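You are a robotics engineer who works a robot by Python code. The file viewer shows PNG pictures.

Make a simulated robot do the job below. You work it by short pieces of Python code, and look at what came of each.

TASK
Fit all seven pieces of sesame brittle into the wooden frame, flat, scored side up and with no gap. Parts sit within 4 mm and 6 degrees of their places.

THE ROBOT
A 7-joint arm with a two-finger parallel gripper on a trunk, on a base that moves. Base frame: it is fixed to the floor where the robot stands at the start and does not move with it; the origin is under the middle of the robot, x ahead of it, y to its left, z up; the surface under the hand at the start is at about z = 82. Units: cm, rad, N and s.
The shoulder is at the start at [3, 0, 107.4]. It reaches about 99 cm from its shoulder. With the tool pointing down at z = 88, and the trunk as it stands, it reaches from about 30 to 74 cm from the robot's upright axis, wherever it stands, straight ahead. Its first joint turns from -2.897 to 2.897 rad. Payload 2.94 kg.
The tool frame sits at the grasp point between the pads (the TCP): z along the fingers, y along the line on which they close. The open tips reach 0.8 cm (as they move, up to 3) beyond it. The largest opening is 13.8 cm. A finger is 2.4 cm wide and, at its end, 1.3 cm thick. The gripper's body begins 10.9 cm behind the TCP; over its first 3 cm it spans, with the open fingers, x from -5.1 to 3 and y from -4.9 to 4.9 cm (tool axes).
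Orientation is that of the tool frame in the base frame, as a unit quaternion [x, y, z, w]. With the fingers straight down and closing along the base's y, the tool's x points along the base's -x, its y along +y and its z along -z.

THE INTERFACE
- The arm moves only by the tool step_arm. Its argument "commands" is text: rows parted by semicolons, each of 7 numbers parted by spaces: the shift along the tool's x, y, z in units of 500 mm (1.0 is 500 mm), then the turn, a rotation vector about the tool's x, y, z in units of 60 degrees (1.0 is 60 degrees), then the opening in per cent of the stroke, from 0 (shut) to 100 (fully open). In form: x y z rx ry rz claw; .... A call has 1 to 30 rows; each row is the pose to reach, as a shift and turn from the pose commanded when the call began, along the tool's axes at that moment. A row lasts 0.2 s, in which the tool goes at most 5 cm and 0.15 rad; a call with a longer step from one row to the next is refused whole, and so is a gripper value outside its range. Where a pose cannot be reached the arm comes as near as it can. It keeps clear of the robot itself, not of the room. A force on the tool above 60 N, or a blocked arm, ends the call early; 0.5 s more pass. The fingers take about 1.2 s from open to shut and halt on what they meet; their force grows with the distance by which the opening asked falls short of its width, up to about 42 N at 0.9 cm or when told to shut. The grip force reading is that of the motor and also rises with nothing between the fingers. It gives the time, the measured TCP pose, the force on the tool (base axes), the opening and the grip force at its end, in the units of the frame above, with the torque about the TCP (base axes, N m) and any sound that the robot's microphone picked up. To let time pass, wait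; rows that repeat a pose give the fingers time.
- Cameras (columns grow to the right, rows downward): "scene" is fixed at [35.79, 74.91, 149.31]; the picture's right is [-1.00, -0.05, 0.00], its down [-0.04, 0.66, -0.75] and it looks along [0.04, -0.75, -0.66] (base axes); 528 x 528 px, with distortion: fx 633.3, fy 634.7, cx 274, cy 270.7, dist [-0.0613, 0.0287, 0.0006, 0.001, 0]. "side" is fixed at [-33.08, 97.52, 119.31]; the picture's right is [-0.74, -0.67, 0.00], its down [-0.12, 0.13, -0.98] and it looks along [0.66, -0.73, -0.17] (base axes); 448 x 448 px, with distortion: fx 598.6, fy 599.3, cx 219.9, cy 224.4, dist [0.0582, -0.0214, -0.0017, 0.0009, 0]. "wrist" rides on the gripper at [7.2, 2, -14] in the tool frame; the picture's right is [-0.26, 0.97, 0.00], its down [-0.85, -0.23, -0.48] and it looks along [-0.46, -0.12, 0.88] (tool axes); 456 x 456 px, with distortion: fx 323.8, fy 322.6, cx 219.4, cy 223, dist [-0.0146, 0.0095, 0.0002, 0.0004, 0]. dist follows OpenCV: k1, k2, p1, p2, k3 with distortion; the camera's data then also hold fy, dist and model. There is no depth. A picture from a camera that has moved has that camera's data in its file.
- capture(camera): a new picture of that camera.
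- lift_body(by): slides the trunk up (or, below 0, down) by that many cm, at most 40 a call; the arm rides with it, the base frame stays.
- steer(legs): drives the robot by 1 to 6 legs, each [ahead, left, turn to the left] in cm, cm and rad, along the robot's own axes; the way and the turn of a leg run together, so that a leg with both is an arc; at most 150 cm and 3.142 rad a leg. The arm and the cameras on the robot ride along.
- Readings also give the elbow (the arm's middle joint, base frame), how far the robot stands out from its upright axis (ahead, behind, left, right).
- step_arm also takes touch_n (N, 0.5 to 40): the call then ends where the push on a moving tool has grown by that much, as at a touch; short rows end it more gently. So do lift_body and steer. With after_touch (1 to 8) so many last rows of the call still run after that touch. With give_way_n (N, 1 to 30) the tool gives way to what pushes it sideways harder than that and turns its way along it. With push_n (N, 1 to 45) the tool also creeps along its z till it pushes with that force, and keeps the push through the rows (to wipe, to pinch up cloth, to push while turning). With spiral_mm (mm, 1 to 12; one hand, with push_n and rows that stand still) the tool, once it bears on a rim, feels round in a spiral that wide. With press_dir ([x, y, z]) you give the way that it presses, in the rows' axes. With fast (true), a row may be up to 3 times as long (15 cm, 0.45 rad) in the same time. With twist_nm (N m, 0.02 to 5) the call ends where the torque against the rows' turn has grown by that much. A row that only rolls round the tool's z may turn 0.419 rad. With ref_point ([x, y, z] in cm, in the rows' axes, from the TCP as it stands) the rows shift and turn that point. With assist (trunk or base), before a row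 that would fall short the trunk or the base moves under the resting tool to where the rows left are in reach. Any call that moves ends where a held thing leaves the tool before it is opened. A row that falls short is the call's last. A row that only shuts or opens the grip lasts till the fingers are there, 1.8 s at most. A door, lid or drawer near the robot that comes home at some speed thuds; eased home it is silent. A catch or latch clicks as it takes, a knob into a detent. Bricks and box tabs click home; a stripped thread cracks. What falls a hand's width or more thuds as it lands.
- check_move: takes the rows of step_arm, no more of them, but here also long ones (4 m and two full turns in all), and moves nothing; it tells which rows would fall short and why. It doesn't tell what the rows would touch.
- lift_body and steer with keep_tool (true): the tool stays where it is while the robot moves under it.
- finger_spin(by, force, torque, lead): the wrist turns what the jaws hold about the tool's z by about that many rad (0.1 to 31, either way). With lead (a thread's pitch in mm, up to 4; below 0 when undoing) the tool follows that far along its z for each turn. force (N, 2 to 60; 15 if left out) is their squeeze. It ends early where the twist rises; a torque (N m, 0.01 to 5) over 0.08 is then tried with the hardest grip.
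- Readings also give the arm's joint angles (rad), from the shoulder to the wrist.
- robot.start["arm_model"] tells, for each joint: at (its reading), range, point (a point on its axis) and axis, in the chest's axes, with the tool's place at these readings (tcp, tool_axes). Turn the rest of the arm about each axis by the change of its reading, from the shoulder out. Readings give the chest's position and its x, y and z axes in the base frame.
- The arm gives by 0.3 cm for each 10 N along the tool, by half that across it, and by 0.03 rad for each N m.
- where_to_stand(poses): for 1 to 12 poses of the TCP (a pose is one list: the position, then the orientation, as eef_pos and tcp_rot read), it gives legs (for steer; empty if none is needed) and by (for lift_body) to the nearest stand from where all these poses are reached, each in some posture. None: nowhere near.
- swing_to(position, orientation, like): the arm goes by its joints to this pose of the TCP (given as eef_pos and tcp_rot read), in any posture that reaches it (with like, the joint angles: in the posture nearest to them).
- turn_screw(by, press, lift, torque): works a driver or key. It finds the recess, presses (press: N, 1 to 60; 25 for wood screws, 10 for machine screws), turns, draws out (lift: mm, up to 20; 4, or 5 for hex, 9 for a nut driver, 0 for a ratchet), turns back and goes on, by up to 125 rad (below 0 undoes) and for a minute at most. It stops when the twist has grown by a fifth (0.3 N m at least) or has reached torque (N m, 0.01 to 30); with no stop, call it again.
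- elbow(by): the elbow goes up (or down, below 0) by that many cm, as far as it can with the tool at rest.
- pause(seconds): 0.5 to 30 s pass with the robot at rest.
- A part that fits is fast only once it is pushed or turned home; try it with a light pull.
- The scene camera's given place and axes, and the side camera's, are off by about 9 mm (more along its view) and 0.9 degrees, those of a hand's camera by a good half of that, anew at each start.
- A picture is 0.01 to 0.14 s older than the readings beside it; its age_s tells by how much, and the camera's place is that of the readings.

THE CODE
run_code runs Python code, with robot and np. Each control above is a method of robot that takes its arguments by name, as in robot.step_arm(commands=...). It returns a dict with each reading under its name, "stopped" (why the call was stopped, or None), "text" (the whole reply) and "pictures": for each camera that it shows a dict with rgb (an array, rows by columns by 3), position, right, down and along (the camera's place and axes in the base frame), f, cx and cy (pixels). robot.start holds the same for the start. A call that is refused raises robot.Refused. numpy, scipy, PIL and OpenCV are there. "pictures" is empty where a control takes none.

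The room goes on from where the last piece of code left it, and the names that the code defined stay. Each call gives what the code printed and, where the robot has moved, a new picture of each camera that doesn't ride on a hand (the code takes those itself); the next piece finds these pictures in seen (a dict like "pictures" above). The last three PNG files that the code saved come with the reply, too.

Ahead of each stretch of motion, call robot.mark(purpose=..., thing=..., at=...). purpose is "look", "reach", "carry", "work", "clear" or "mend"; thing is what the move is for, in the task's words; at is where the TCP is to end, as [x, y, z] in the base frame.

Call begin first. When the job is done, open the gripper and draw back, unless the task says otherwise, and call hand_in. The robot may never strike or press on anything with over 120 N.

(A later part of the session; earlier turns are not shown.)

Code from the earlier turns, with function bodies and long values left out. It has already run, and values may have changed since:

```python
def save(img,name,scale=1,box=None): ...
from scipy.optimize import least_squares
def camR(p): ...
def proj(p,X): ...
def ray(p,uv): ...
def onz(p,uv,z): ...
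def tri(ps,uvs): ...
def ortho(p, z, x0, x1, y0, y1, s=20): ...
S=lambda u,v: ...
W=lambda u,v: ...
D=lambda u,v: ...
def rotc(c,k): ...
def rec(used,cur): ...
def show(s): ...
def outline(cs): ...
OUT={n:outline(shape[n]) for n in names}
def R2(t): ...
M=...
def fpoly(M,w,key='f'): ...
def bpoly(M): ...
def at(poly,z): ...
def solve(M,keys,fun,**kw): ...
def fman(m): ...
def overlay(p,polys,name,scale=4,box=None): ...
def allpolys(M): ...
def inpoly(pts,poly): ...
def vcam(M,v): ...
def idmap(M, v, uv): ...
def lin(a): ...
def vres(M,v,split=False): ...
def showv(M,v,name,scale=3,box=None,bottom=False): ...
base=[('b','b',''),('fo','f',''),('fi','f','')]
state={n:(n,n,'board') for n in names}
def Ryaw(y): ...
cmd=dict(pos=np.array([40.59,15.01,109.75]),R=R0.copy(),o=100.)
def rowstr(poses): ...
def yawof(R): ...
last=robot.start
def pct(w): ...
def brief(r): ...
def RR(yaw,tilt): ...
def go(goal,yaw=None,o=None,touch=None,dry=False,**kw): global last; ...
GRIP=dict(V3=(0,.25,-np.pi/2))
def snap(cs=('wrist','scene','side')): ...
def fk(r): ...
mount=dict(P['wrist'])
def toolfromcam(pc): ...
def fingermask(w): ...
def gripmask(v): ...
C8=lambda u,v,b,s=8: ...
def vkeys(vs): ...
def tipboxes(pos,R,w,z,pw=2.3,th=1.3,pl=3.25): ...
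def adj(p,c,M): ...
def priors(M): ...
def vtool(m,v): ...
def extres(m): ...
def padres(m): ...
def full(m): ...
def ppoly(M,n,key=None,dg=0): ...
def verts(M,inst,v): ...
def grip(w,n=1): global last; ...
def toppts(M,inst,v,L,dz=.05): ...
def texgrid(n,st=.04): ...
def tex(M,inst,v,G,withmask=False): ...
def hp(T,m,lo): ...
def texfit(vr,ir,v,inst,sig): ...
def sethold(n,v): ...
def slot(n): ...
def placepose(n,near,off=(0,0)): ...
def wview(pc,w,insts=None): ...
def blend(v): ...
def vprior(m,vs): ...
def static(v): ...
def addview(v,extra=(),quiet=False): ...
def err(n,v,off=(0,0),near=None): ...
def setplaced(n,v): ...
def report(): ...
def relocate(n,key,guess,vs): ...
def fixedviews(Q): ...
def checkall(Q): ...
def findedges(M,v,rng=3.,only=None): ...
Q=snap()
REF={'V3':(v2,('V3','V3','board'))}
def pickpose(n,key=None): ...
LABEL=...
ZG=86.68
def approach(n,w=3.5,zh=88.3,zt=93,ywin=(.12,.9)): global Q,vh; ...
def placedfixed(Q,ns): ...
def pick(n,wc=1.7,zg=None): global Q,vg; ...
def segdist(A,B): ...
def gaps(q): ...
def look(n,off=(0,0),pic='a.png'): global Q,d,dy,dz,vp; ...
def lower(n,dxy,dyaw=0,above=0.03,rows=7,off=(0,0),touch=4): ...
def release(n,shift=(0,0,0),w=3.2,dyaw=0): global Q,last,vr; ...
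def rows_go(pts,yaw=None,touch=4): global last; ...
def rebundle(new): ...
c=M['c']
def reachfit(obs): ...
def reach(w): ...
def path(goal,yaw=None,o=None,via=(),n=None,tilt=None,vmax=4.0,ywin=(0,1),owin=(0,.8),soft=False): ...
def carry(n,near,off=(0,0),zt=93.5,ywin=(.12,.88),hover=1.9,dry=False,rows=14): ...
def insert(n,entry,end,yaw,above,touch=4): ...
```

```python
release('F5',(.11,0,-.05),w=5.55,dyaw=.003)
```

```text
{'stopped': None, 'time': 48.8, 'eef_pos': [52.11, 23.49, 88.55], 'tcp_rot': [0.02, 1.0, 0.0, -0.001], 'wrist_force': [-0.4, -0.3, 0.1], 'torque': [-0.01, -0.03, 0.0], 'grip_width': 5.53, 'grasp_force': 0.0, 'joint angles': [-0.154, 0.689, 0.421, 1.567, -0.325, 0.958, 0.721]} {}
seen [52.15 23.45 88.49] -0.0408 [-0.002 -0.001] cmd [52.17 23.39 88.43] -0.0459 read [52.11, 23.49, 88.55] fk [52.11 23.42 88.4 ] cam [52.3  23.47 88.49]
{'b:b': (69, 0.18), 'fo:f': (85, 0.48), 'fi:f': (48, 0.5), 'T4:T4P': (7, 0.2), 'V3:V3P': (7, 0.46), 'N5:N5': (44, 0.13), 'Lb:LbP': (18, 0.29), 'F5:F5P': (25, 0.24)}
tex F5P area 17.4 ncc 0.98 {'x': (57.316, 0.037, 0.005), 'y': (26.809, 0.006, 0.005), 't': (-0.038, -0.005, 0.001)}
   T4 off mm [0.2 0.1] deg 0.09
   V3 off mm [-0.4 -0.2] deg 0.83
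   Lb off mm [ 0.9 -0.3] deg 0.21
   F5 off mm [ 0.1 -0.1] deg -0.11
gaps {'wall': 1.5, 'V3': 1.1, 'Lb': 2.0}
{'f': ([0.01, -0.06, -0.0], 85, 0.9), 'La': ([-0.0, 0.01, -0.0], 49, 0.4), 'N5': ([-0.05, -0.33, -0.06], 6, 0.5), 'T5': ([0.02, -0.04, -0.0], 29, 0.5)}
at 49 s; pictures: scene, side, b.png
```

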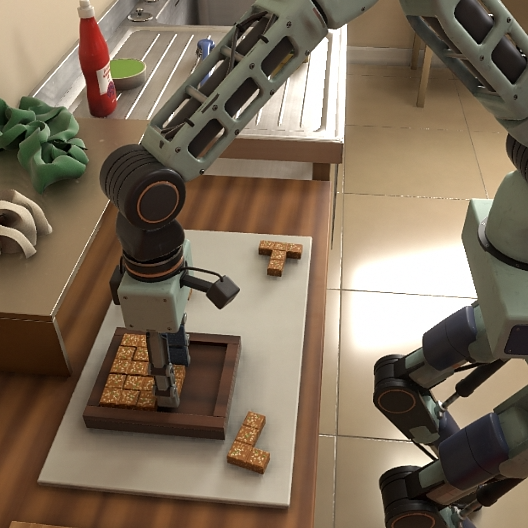

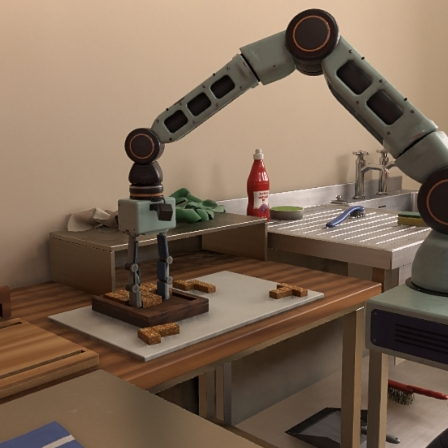

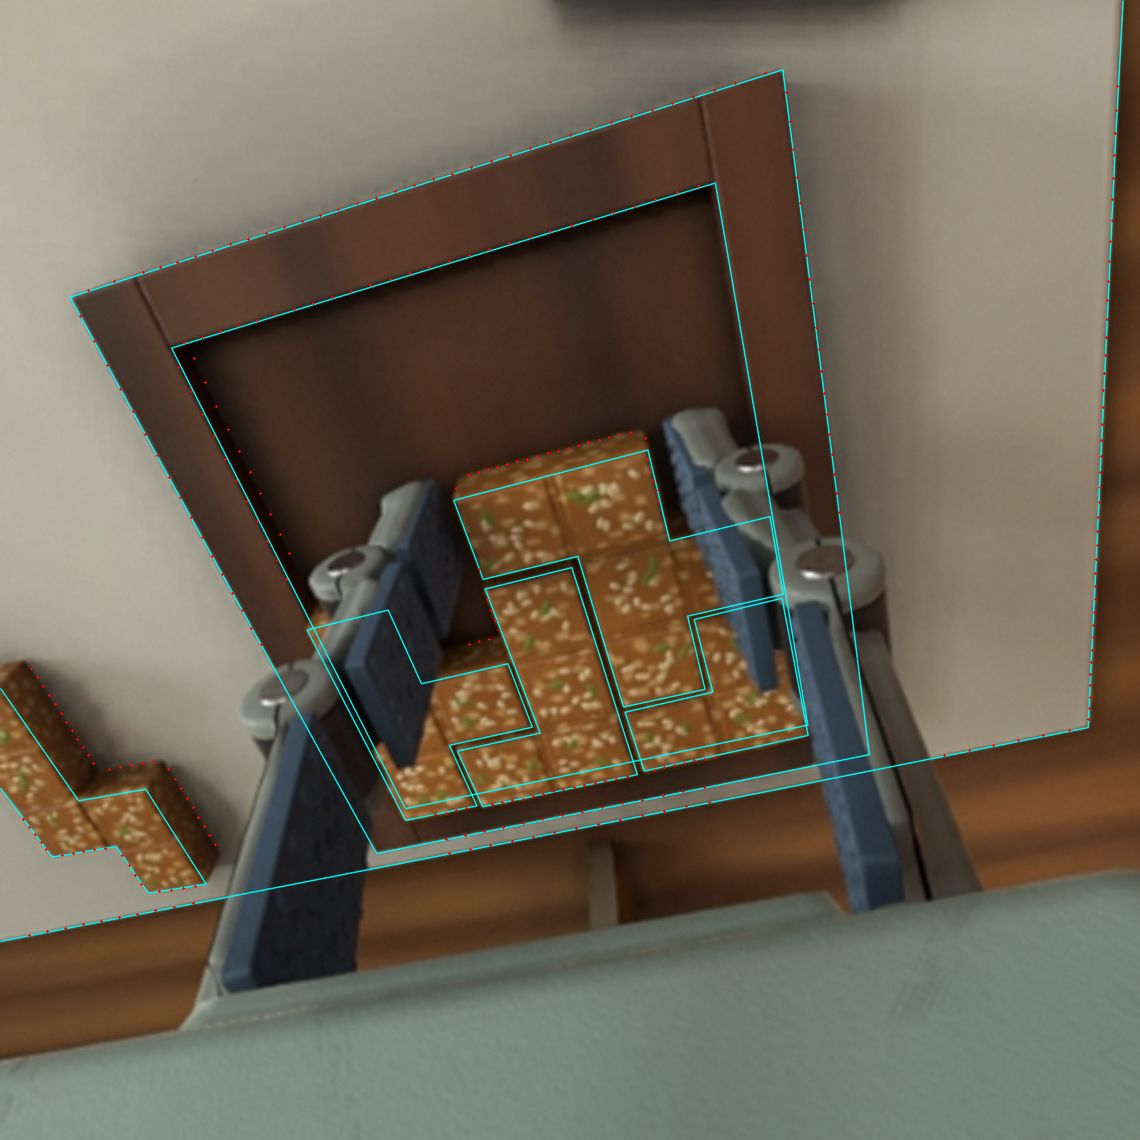

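```python
VR={'F5':vr}
def approach(n,w=3.5,zh=88.3,zt=92.3,ywin=(.12,.9),rows=12):
    global Q,vh
    xy,yw=pickpose(n); p0=cmd['pos'].copy()
    robot.mark(purpose='reach',thing=LABEL[n],at=[float(xy[0]),float(xy[1]),ZG])
    r=go([*xy,zh],yw,pct(w),via=[[*p0[:2],p0[2]+2.5],[*p0[:2],zt+.5],[*xy,zt],[*xy,zh+2]],ywin=ywin,owin=(.3,.8),n=rows,soft=True,vmax=4.6)
    Q=snap(); k=n+'G'
    for a in 'xyt': M[k+a]=M[state[n][1]+a]
    old=[M[k+a] for a in 'xyt']; state[n]=(n,k,'board')
    vh=wview(Q['wrist'],w+.1); addview(vh); addview(vh,[k+a for a in 'xyt']); print('piece moved by',np.round(np.array([M[k+a] for a in 'xyt'])-old,3))
    showv(M,vh,'a.png',2.5)
GRIP['N5']=(-2*c-.35,-c,0.)
approach('N5')
checkall(Q);
```

```text
cmd [56.58  4.   88.3 ] -0.0872 12 rows
{'stopped': None, 'time': 51.3, 'eef_pos': [56.47, 4.03, 88.46], 'tcp_rot': [0.043, 0.999, 0.0, -0.003], 'wrist_force': [-0.5, 0.3, -0.2], 'torque': [-0.02, 0.04, -0.01], 'grip_width': 3.42, 'grasp_force': 0.1, 'joint angles': [0.199, 0.665, 0.382, 1.6, -0.288, 0.935, 0.37]} {}
seen [56.63  3.92 88.34] -0.0884 [-0.0032 -0.0015] cmd [56.58  4.   88.3 ] -0.0872 read [56.47, 4.03, 88.46] fk [56.56  3.95 88.58] cam [56.63  3.95 88.42]
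{'b:b': (42, 0.13), 'fo:f': (36, 0.28), 'fi:f': (2, 1.89), 'T4:T4P': (3, 0.83), 'N5:N5G': (55, 0.17)}
seen [56.62  3.88 88.36] -0.0877 [-0.0037  0.0005] cmd [56.58  4.   88.3 ] -0.0872 read [56.47, 4.03, 88.46] fk [56.56  3.95 88.58] cam [56.63  3.95 88.42]
{'b:b': (42, 0.08), 'fo:f': (36, 0.27), 'fi:f': (2, 1.93), 'T4:T4P': (3, 0.73), 'N5:N5G': (55, 0.13)}
piece moved by [-0.    -0.052 -0.003]
{'f': ([0.01, -0.04, -0.0], 90, 0.8), 'La': ([-0.0, 0.01, -0.0], 49, 0.4), 'N5G': ([-0.0, 0.08, 0.01], 30, 0.6), 'T5': ([0.03, -0.04, -0.0], 29, 0.6)}
at 51 s; pictures: scene, side, a.png
```

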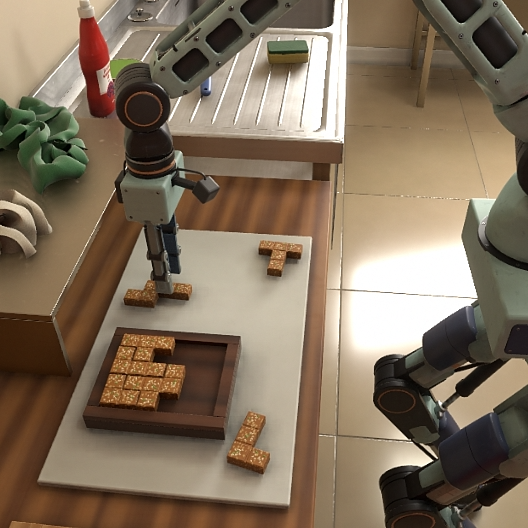

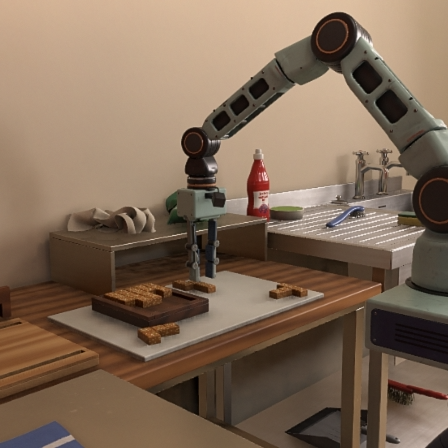

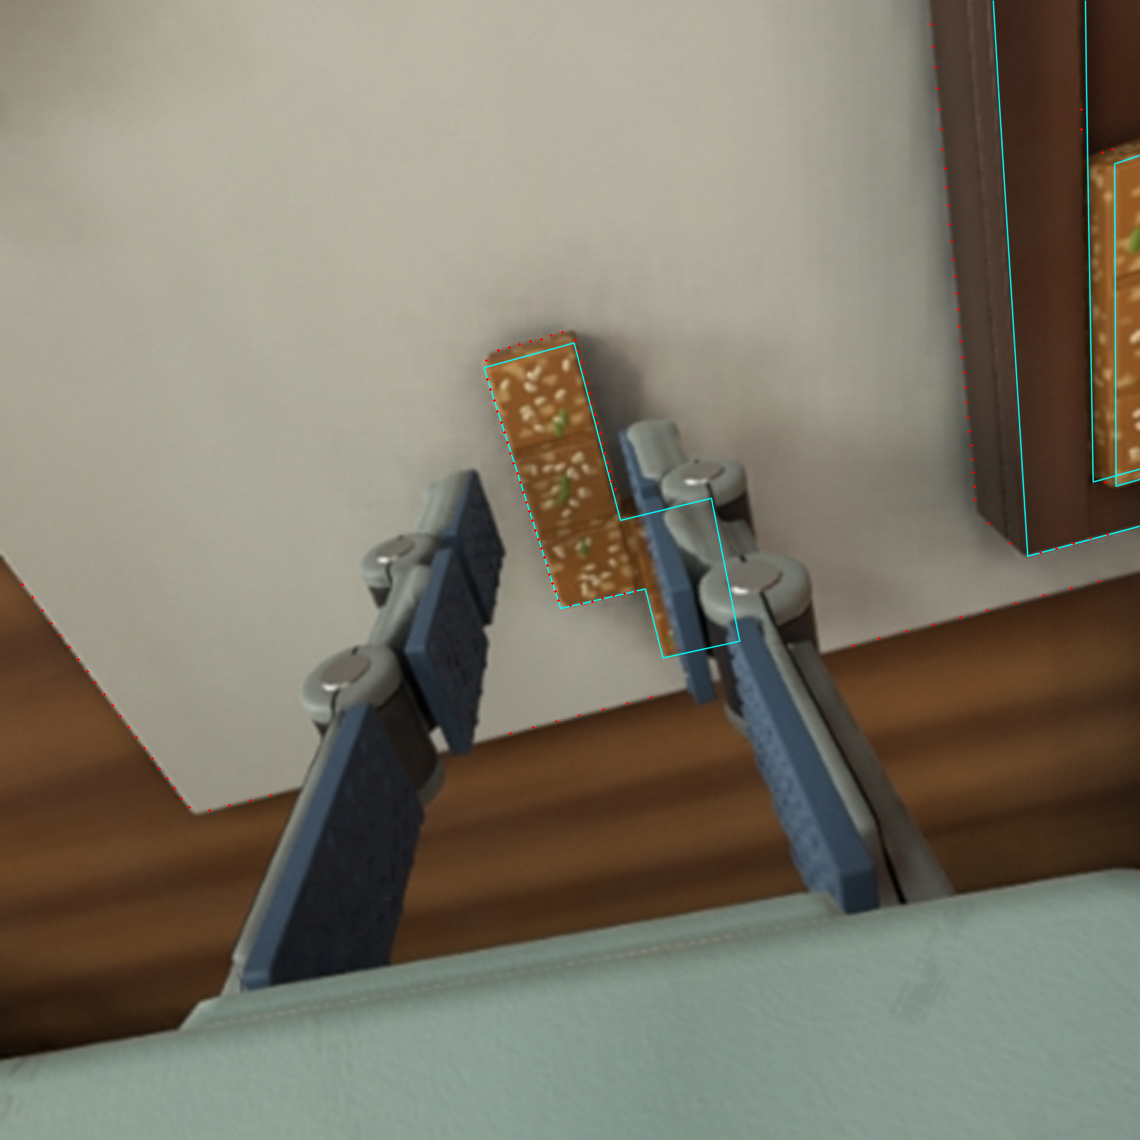

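```python
r=pick('N5',wc=1.6,zg=86.7)
if r and 2.2<r['grip_width']<2.5 and r['grasp_force']>15:
    carry('N5',0,(-.08,0))
```

```text
cmd [56.57  4.   86.7 ] -0.0903 4 rows
{'stopped': None, 'time': 52.6, 'eef_pos': [56.7, 3.79, 86.68], 'tcp_rot': [0.044, 0.999, 0.0, -0.002], 'wrist_force': [0.6, -0.7, 0.2], 'torque': [0.01, 0.01, -0.03], 'grip_width': 3.42, 'grasp_force': 0.0, 'joint angles': [0.192, 0.695, 0.372, 1.604, -0.297, 0.902, 0.377]} {}
{'stopped': None, 'time': 53.7, 'eef_pos': [56.69, 3.8, 86.68], 'tcp_rot': [0.044, 0.999, 0.0, -0.002], 'wrist_force': [-0.7, 0.5, 0.3], 'torque': [0.01, 0.04, 0.0], 'grip_width': 2.3, 'grasp_force': 24.5, 'joint angles': [0.192, 0.695, 0.372, 1.604, -0.297, 0.902, 0.375]} {'mean force': [-0.12, 0.09, 0.35]}
seen [56.78  3.82 86.62] -0.0873 [-0.0029  0.0017] cmd [56.57  4.   86.7 ] -0.0903 read [56.69, 3.8, 86.68] fk [56.68  3.97 86.82] cam [56.82  3.85 86.78]
{'b:b': (38, 0.1), 'fo:f': (33, 0.39)}
tex N5H area 10.3 ncc 0.98 {'x': (4.988, np.float64(0.035), 0.009), 'y': (2.38, np.float64(-0.13), 0.01), 't': (0.001, np.float64(0.004), 0.002), 'z': (-3.678, np.float64(0.002), 0.019), 'a': (-0.0, -0.0, 0.004), 'e': (-0.005, -0.005, 0.004)}
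cmd [49.47 17.51 90.54] -0.0368 14 rows
{'stopped': None, 'time': 56.8, 'eef_pos': [49.59, 17.44, 90.54], 'tcp_rot': [0.02, 1.0, 0.003, 0.0], 'wrist_force': [0.7, 0.3, 0.2], 'torque': [0.02, -0.01, -0.02], 'grip_width': 2.3, 'grasp_force': 25.0, 'joint angles': [-0.009, 0.543, 0.457, 1.756, -0.286, 0.908, 0.628]} {}
seen [49.45 17.54 90.55] -0.0404 [0.0015 0.0036] cmd [49.47 17.51 90.54] -0.0368 read [49.59, 17.44, 90.54] fk [49.47 17.57 90.51] cam [49.6  17.55 90.66]
{'b:b': (32, 0.14), 'fo:f': (67, 0.41), 'fi:f': (39, 0.18), 'T4:T4P': (17, 0.15), 'V3:V3P': (25, 0.36), 'La:La': (30, 0.53), 'F5:F5P': (32, 0.34)}
tex N5H area 10.3 ncc 0.98 {'x': (4.99, 0.002, 0.009), 'y': (2.384, 0.004, 0.01), 't': (0.001, 0.0, 0.002), 'z': (-3.679, -0.001, 0.019), 'a': (-0.0, 0.0, 0.003), 'e': (-0.006, -0.002, 0.005)}
to go [ 0.04  -0.041] 0.0034 dz -1.91
gaps mm {'wall': 0.3, 'T4': 2.1, 'Lb': 1.2, 'F5': 1.5} bottom over floor [1.88 1.97]
at 57 s; pictures: scene, side, a.png
```

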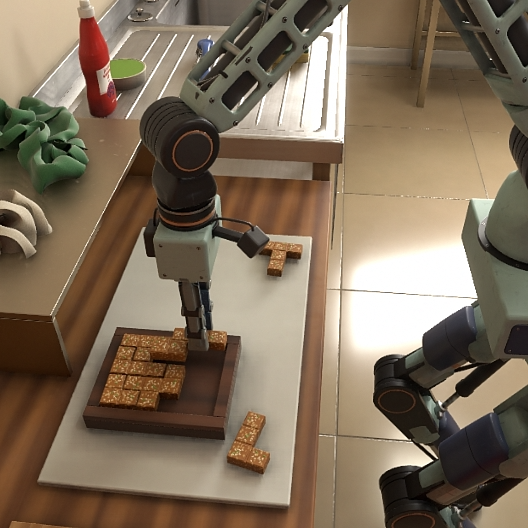

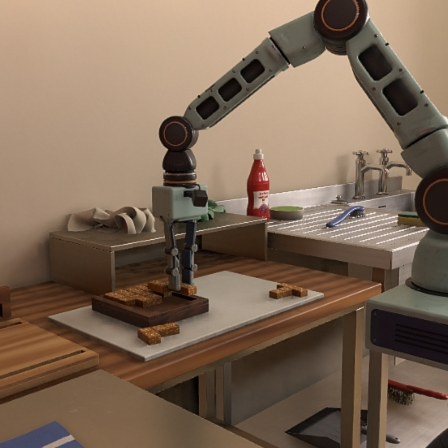

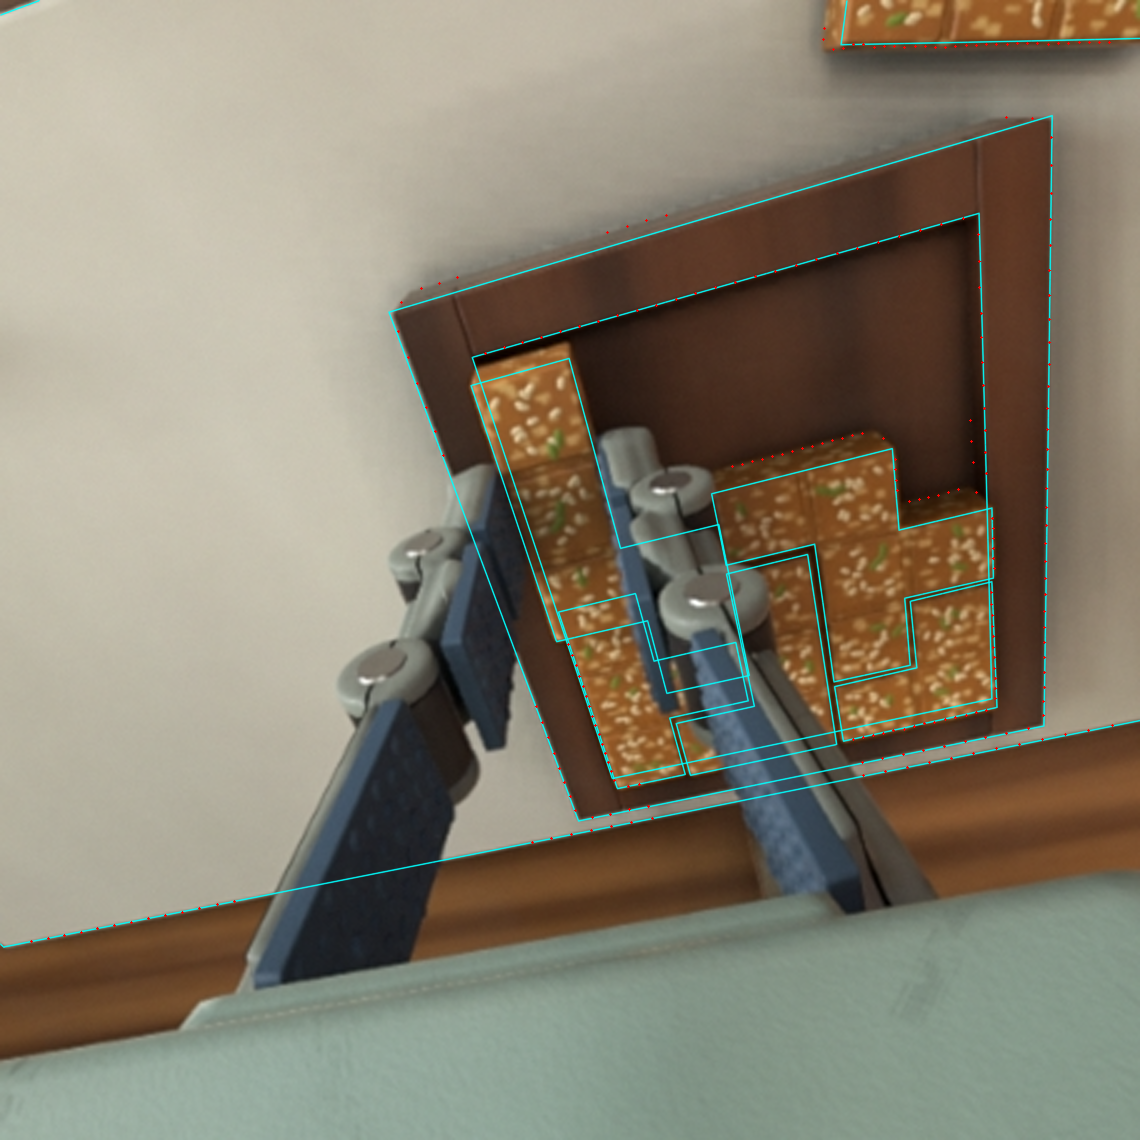

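```python
zs=placepose('N5',0)[2]
r=rows_go([[49.5,17.49,zs+1.78],[49.52,17.49,zs+1.58],[49.55,17.49,zs+1.34],[49.59,17.5,zs+1.12],[49.6,17.5,zs+.94],[49.6,17.5,zs+.77],[49.59,17.5,zs+.58],[49.57,17.49,zs+.35],[49.55,17.48,zs+.13]],cmd['yaw']+.002)
look('N5',(0,0))
```

```text
cmd [49.55 17.48 88.77]
{'stopped': None, 'time': 59.0, 'eef_pos': [49.5, 17.37, 88.71], 'tcp_rot': [0.017, 1.0, 0.001, 0.0], 'wrist_force': [0.1, 0.4, 0.3], 'torque': [0.02, 0.01, 0.04], 'grip_width': 2.3, 'grasp_force': 24.7, 'joint angles': [-0.023, 0.572, 0.442, 1.763, -0.307, 0.874, 0.637]} {}
seen [49.62 17.5  88.78] -0.0357 [ 0.0021 -0.0019] cmd [49.55 17.48 88.77] -0.0348 read [49.5, 17.37, 88.71] fk [49.63 17.56 88.83] cam [49.73 17.45 88.85]
{'b:b': (31, 0.11), 'fo:f': (65, 0.47), 'fi:f': (39, 0.22), 'T4:T4P': (21, 0.12), 'V3:V3P': (27, 0.4), 'La:La': (21, 0.87), 'F5:F5P': (34, 0.37)}
tex N5H area 10.3 ncc 0.98 {'x': (4.991, 0.001, 0.009), 'y': (2.38, -0.004, 0.01), 't': (0.001, -0.0, 0.002), 'z': (-3.68, -0.001, 0.019), 'a': (-0.0, 0.0, 0.003), 'e': (-0.006, 0.0, 0.005)}
to go [-0.055  0.018] -0.001 dz -0.14
gaps mm {'wall': 1.3, 'T4': 1.5, 'Lb': 1.6, 'F5': 2.0} bottom over floor [0.11 0.18]
at 59 s; pictures: scene, side, a.png
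```

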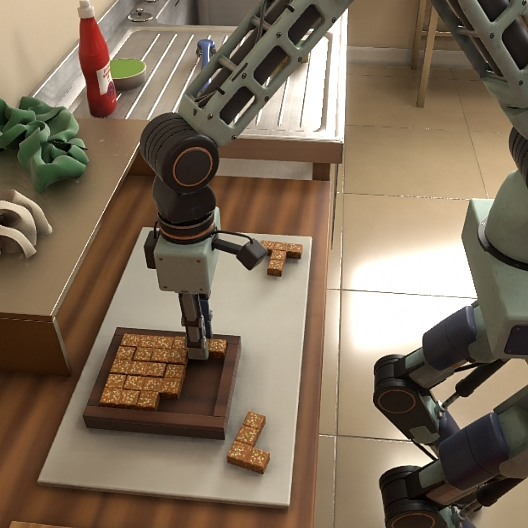

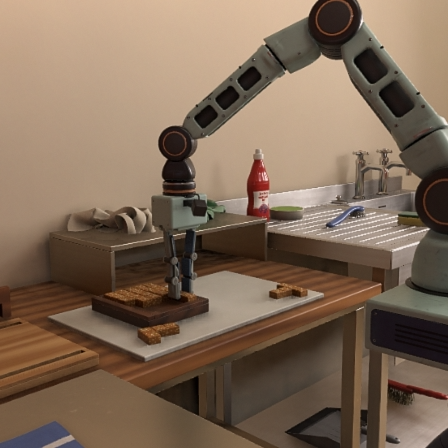

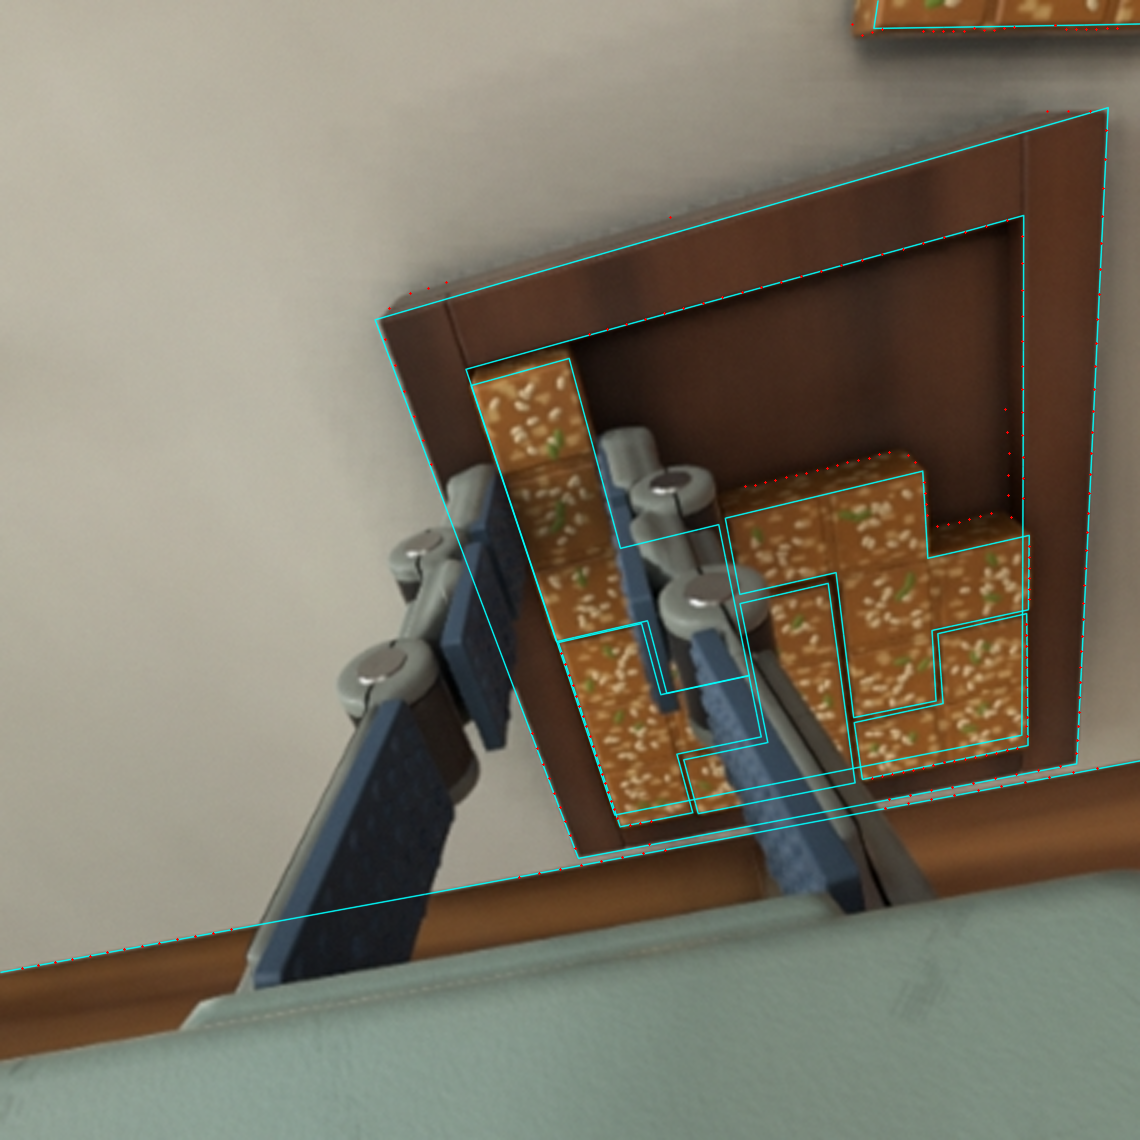

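```python
release('N5'); VR['N5']=vr
GRIP['T5']=(-c+.38,-c,0.)
def reach(w): return float(-5.43+np.sqrt(8.43**2-(w/2-1.31)**2))
```

```text
{'stopped': None, 'time': 59.5, 'eef_pos': [49.5, 17.37, 88.73], 'tcp_rot': [0.017, 1.0, 0.001, 0.0], 'wrist_force': [-0.2, 0.1, 0.4], 'torque': [-0.01, -0.03, -0.01], 'grip_width': 3.18, 'grasp_force': 0.1, 'joint angles': [-0.023, 0.572, 0.442, 1.763, -0.307, 0.874, 0.637]} {'mean force': [-0.26, 0.32, -0.36]}
seen [49.62 17.49 88.8 ] -0.0352 [ 0.002  -0.0014] cmd [49.55 17.48 88.77] -0.0348 read [49.5, 17.37, 88.73] fk [49.63 17.55 88.84] cam [49.73 17.46 88.86]
{'b:b': (30, 0.12), 'fo:f': (70, 0.44), 'fi:f': (44, 0.34), 'T4:T4P': (24, 0.45), 'V3:V3P': (26, 0.41), 'La:La': (19, 0.76), 'F5:F5P': (32, 0.34)}
numpy/_core/_methods.py:222: RuntimeWarning: Degrees of freedom <= 0 for slice
  ret = _var(a, axis=axis, dtype=dtype, out=out, ddof=ddof,
numpy/_core/_methods.py:180: RuntimeWarning: invalid value encountered in divide
  arrmean = um.true_divide(arrmean, div, out=arrmean,
numpy/_core/_methods.py:214: RuntimeWarning: invalid value encountered in scalar divide
  ret = ret.dtype.type(ret / rcount)
numpy/_core/fromnumeric.py:3860: RuntimeWarning: Mean of empty slice.
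  return _methods._mean(a, axis=axis, dtype=dtype,
numpy/_core/_methods.py:144: RuntimeWarning: invalid value encountered in scalar divide
  ret = ret.dtype.type(ret / rcount)
tex N5P area 0.0 ncc nan {'x': (-121997.263, 0.0, 0.3), 'y': (4747.405, 0.0, 0.3), 't': (0.024, 0.0, 0.05)}
   T4 off mm [0.2 0.1] deg 0.09
   V3 off mm [-0.4 -0.2] deg 0.83
   N5 off mm [-1221427.7     3741.6] deg 3.44
   Lb off mm [ 0.9 -0.3] deg 0.21
   F5 off mm [ 0.1 -0.1] deg -0.11
gaps {'wall': -1221431.7}
{'f': ([0.01, -0.06, -0.0], 81, 1.0), 'La': ([-0.0, 0.01, -0.0], 49, 0.4), 'T5': ([0.02, -0.05, -0.01], 27, 0.7)}
at 60 s; pictures: scene, side, b.png
```

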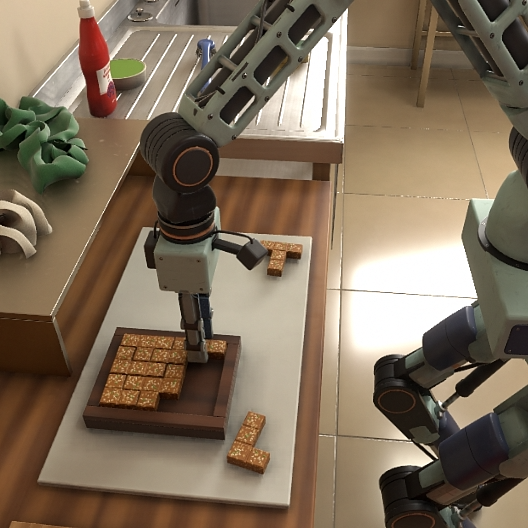

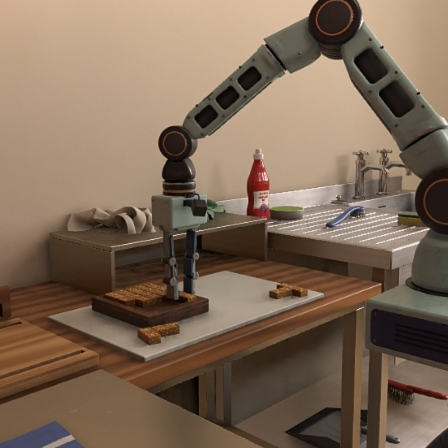

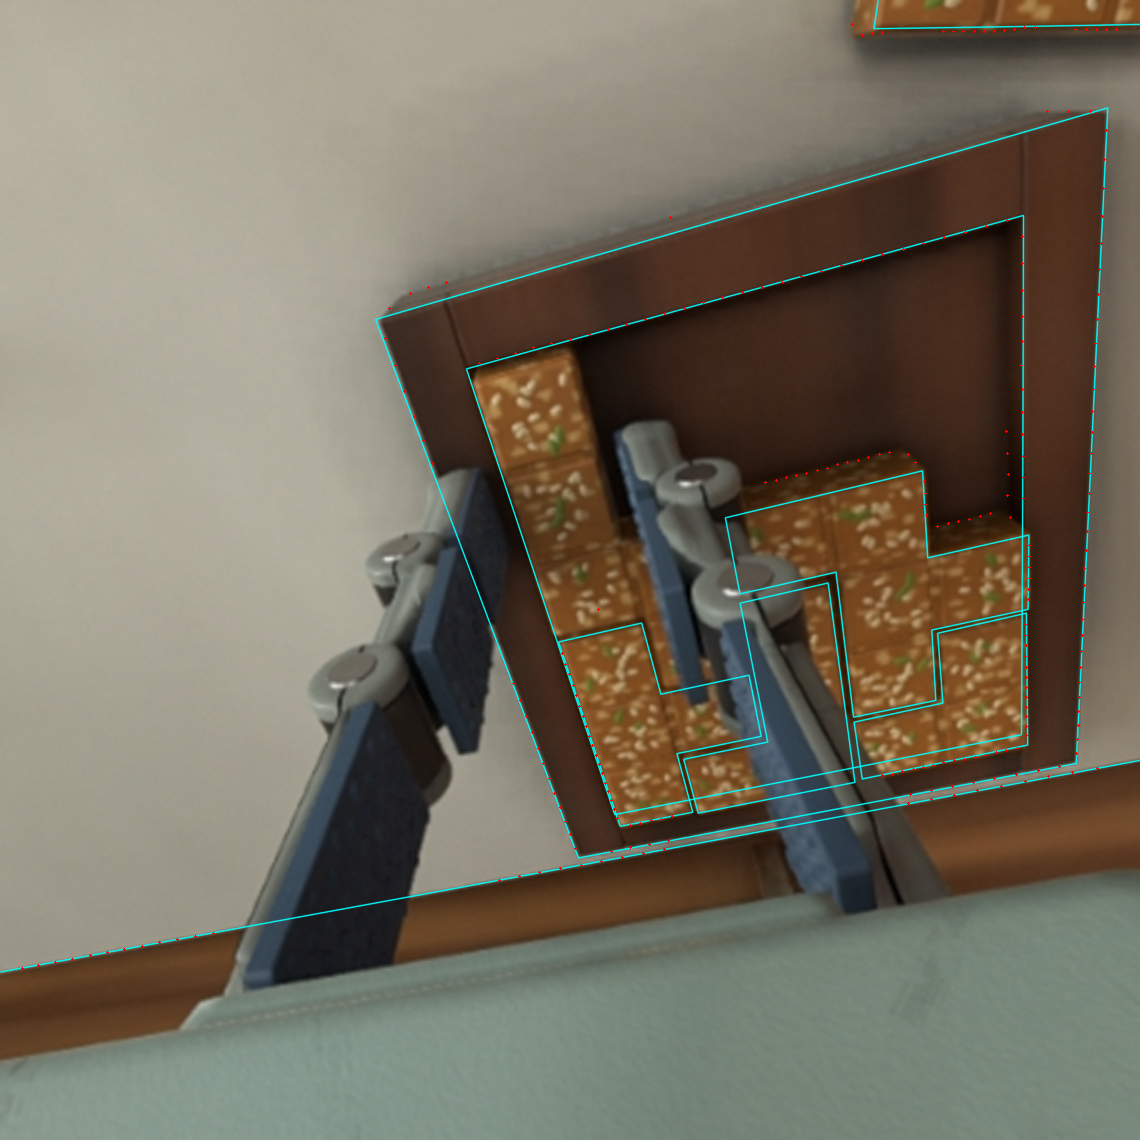

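```python
xy,yw=pickpose('T5'); print(xy,yw)
print(robot.check_move(commands=rowstr([(np.array([*xy,92]),Ryaw(yw),60),(np.array([*xy,86.3]),Ryaw(yw),60),(np.array([44,5,93]),Ryaw(1),60),(np.array([47,15,93]),Ryaw(2),60),(np.array([49.6,24.7,88.3]),Ryaw(3.1),60)]))['text'])
```

```text
[40.71363722 -4.57913421] -0.12107375135845877
every row is in reach
at 60 s; pictures: scene, side
```

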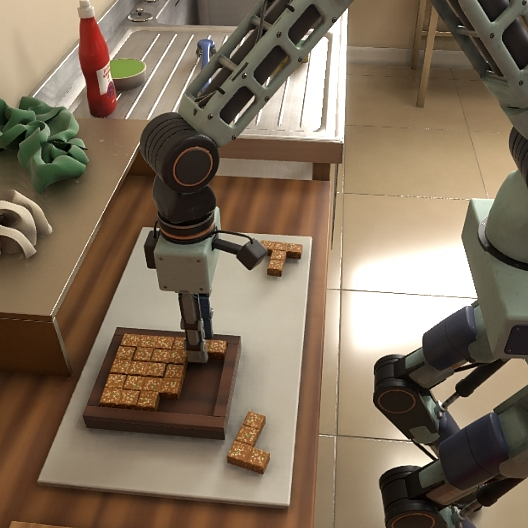

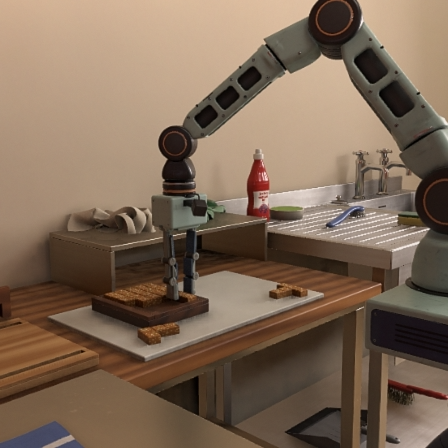

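```python
state['N5']=('N5','N5H','held'); setplaced('N5',vp); addview(vr); texfit(*REF['N5'],vr,state['N5'],dict(x=.3,y=.3,t=.05)); report(); print(gaps(ppoly(M,'N5','N5P')))
def release(n,shift=(0,0,0),w=3.2,dyaw=0):
    global last,Q,vr
    p=cmd['pos']+shift; R=RR(cmd['yaw']+dyaw,cmd['tilt'])
    robot.mark(purpose='clear',thing=LABEL[n],at=[float(x) for x in p])
    rows=([(p,R,cmd['o'])] if np.any(shift) else [])+[(p,R,pct(w))]
    r=robot.step_arm(commands=rowstr(rows)); last=r; cmd.update(pos=p,R=R,yaw=cmd['yaw']+dyaw,o=pct(w)); brief(r)
    setplaced(n,vp); Q=snap(); vr=wview(Q['wrist'],w+.1,[i for i in base+list(state.values())])
    addview(vr); texfit(*REF[n],vr,state[n],dict(x=.3,y=.3,t=.05)); addview(vr); texfit(*REF[n],vr,state[n],dict(x=.3,y=.3,t=.05)); report(); print('gaps',gaps(ppoly(M,n,state[n][1])))
    showv(M,vr,'b.png',2.5); checkall(Q); VR[n]=vr
ZG=86.35
approach('T5',w=8.2,zh=88.0)
```

```text
seen [49.62 17.49 88.8 ] -0.0352 [ 0.0019 -0.0014] cmd [49.55 17.48 88.77] -0.0348 read [49.5, 17.37, 88.73] fk [49.63 17.55 88.84] cam [49.73 17.46 88.86]
{'b:b': (30, 0.13), 'fo:f': (70, 0.41), 'fi:f': (38, 0.22), 'T4:T4P': (23, 0.16), 'V3:V3P': (26, 0.4), 'La:La': (19, 0.84), 'N5:N5P': (42, 0.83), 'F5:F5P': (32, 0.34)}
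tex N5P area 12.7 ncc 0.98 {'x': (54.688, np.float64(-0.013), 0.004), 'y': (19.663, np.float64(-0.03), 0.008), 't': (-0.043, np.float64(-0.008), 0.001)}
   T4 off mm [0.2 0.1] deg 0.09
   V3 off mm [-0.4 -0.2] deg 0.83
   N5 off mm [ 0.3 -0.2] deg -0.41
   Lb off mm [ 0.9 -0.3] deg 0.21
   F5 off mm [ 0.1 -0.1] deg -0.11
{'wall': 1.1, 'T4': 1.3, 'Lb': 1.7, 'F5': 2.0}
cmd [40.71 -4.58 88.  ] -0.1211 12 rows
{'stopped': None, 'time': 62.1, 'eef_pos': [40.74, -4.62, 87.78], 'tcp_rot': [0.062, 0.998, 0.001, 0.0], 'wrist_force': [0.4, -0.4, -0.4], 'torque': [0.05, 0.0, 0.0], 'grip_width': 8.18, 'grasp_force': 0.0, 'joint angles': [0.471, 0.323, 0.393, 2.185, -0.195, 0.667, 0.18]} {}
seen [40.83 -4.59 87.83] -0.1221 [-0.002   0.0027] cmd [40.71 -4.58 88.  ] -0.1211 read [40.74, -4.62, 87.78] fk [40.79 -4.53 87.84] cam [40.89 -4.63 88.04]
{'b:b': (21, 0.12), 'T5:T5G': (90, 0.26)}
seen [40.78 -4.56 87.84] -0.1222 [-0.002   0.0019] cmd [40.71 -4.58 88.  ] -0.1211 read [40.74, -4.62, 87.78] fk [40.79 -4.53 87.84] cam [40.89 -4.63 88.04]
{'b:b': (22, 0.05), 'T5:T5G': (89, 0.14)}
piece moved by [-0.055  0.028  0.002]
at 62 s; pictures: scene, side, a.png
```

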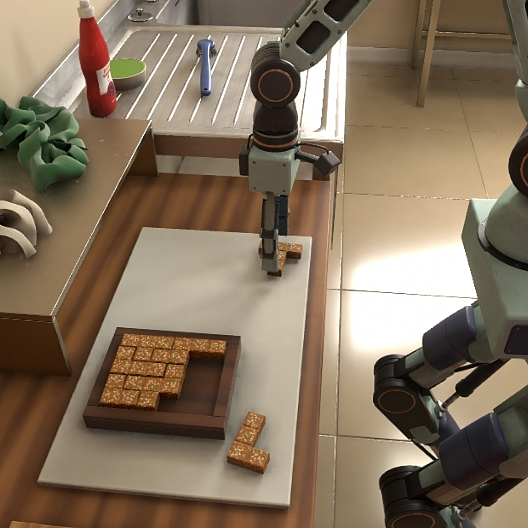

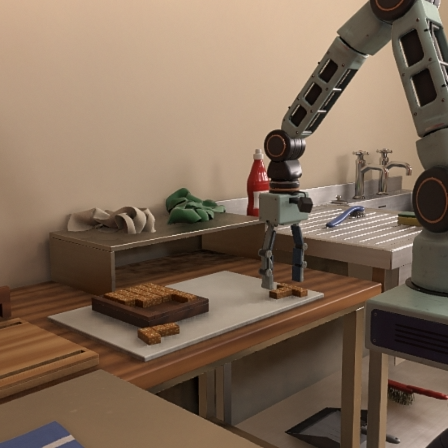

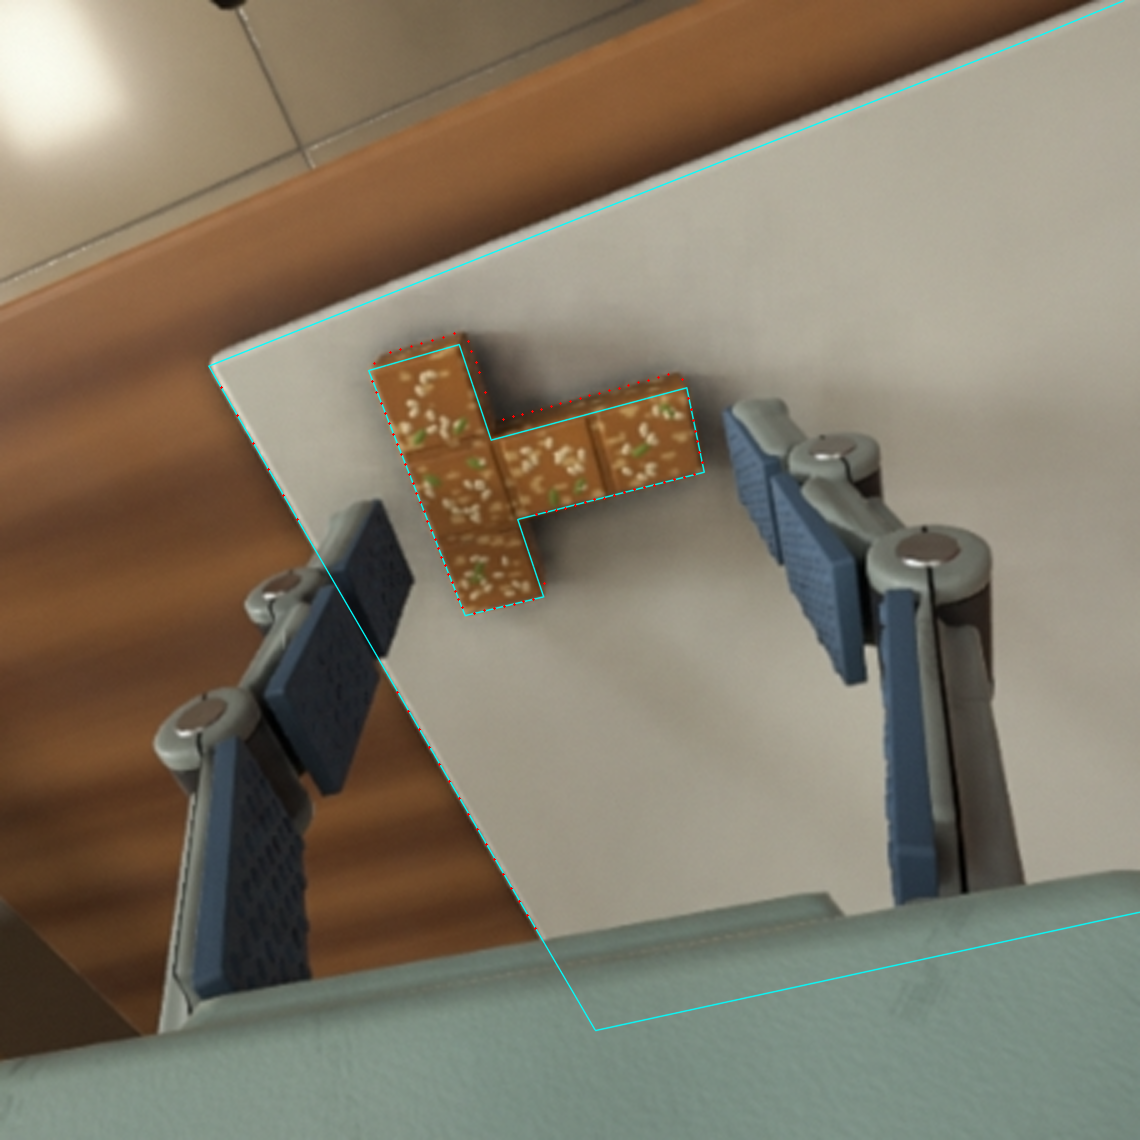

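```python
reachfit([(-1,1,W(381,501)),(-1,-1,W(414,581)),(1,1,W(723,411))]); print(reach(8.3))
r=pick('T5',wc=6.35,zg=86.35)
save(Q['side']['rgb'],'b.png',10,(230,245,330,315))
carry('T5',np.pi,(-.06,0),dry=True,ywin=(.07,.93))
```

```text
[8.24026171 2.54078064] [-0.  -0.5  0.4  0.4  0.3 -0. ] 2.942209254718943 3.7098921815733035
2.507209837216098
cmd [40.67 -4.52 86.35] -0.1195 4 rows
{'stopped': None, 'time': 63.4, 'eef_pos': [40.86, -4.52, 86.43], 'tcp_rot': [0.062, 0.998, 0.001, 0.0], 'wrist_force': [0.1, 0.2, 0.8], 'torque': [0.01, -0.02, 0.03], 'grip_width': 8.18, 'grasp_force': 0.1, 'joint angles': [0.454, 0.361, 0.377, 2.19, -0.22, 0.625, 0.202]} {}
{'stopped': None, 'time': 64.5, 'eef_pos': [40.87, -4.53, 86.44], 'tcp_rot': [0.062, 0.998, 0.001, 0.0], 'wrist_force': [-0.5, -0.1, 0.5], 'torque': [-0.03, 0.0, 0.0], 'grip_width': 7.1, 'grasp_force': 25.0, 'joint angles': [0.454, 0.361, 0.377, 2.19, -0.22, 0.625, 0.202]} {'mean force': [0.14, -0.05, 0.18]}
seen [40.88 -4.52 86.38] -0.1211 [0.     0.0024] cmd [40.67 -4.52 86.35] -0.1195 read [40.87, -4.53, 86.44] fk [40.96 -4.49 86.3 ] cam [41.04 -4.5  86.4 ]
{'b:b': (18, 0.04)}
tex T5H area 19.9 ncc 0.98 {'x': (1.78, np.float64(-0.027), 0.008), 'y': (2.397, np.float64(0.055), 0.004), 't': (0.003, np.float64(0.001), 0.001), 'z': (-3.407, np.float64(0.037), 0.014), 'a': (-0.002, -0.002, 0.003), 'e': (-0.004, -0.004, 0.004)}
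29 every row is in reach
[[ 4.067e+01 -4.520e+00  8.670e+01]
 [ 4.067e+01 -4.520e+00  8.759e+01]
 [ 4.067e+01 -4.520e+00  8.890e+01]
 [ 4.067e+01 -4.520e+00  9.055e+01]
 [ 4.080e+01 -4.070e+00  9.226e+01]
 [ 4.137e+01 -2.150e+00  9.285e+01]
 [ 4.200e+01 -2.000e-02  9.314e+01]
 [ 4.266e+01  2.200e+00  9.331e+01]
 [ 4.334e+01  4.470e+00  9.342e+01]
 [ 4.401e+01  6.740e+00  9.347e+01]
 [ 4.467e+01  8.980e+00  9.350e+01]
 [ 4.532e+01  1.115e+01  9.350e+01]
 [ 4.594e+01  1.323e+01  9.349e+01]
 [ 4.652e+01  1.520e+01  9.346e+01]
 [ 4.707e+01  1.704e+01  9.342e+01]
 [ 4.757e+01  1.873e+01  9.337e+01]
 [ 4.802e+01  2.026e+01  9.330e+01]
 [ 4.843e+01  2.163e+01  9.320e+01]
 [ 4.878e+01  2.282e+01  9.308e+01]
 [ 4.908e+01  2.384e+01  9.292e+01]
 [ 4.932e+01  2.464e+01  9.261e+01]
 [ 4.934e+01  2.469e+01  9.189e+01]
 [ 4.933e+01  2.469e+01  9.132e+01]
 [ 4.932e+01  2.469e+01  9.089e+01]
 [ 4.932e+01  2.469e+01  9.060e+01]
 [ 4.931e+01  2.469e+01  9.041e+01]
 [ 4.931e+01  2.469e+01  9.031e+01]
 [ 4.931e+01  2.469e+01  9.027e+01]
 [ 4.931e+01  2.469e+01  9.027e+01]]
at 65 s; pictures: scene, side, a.png, b.png
```

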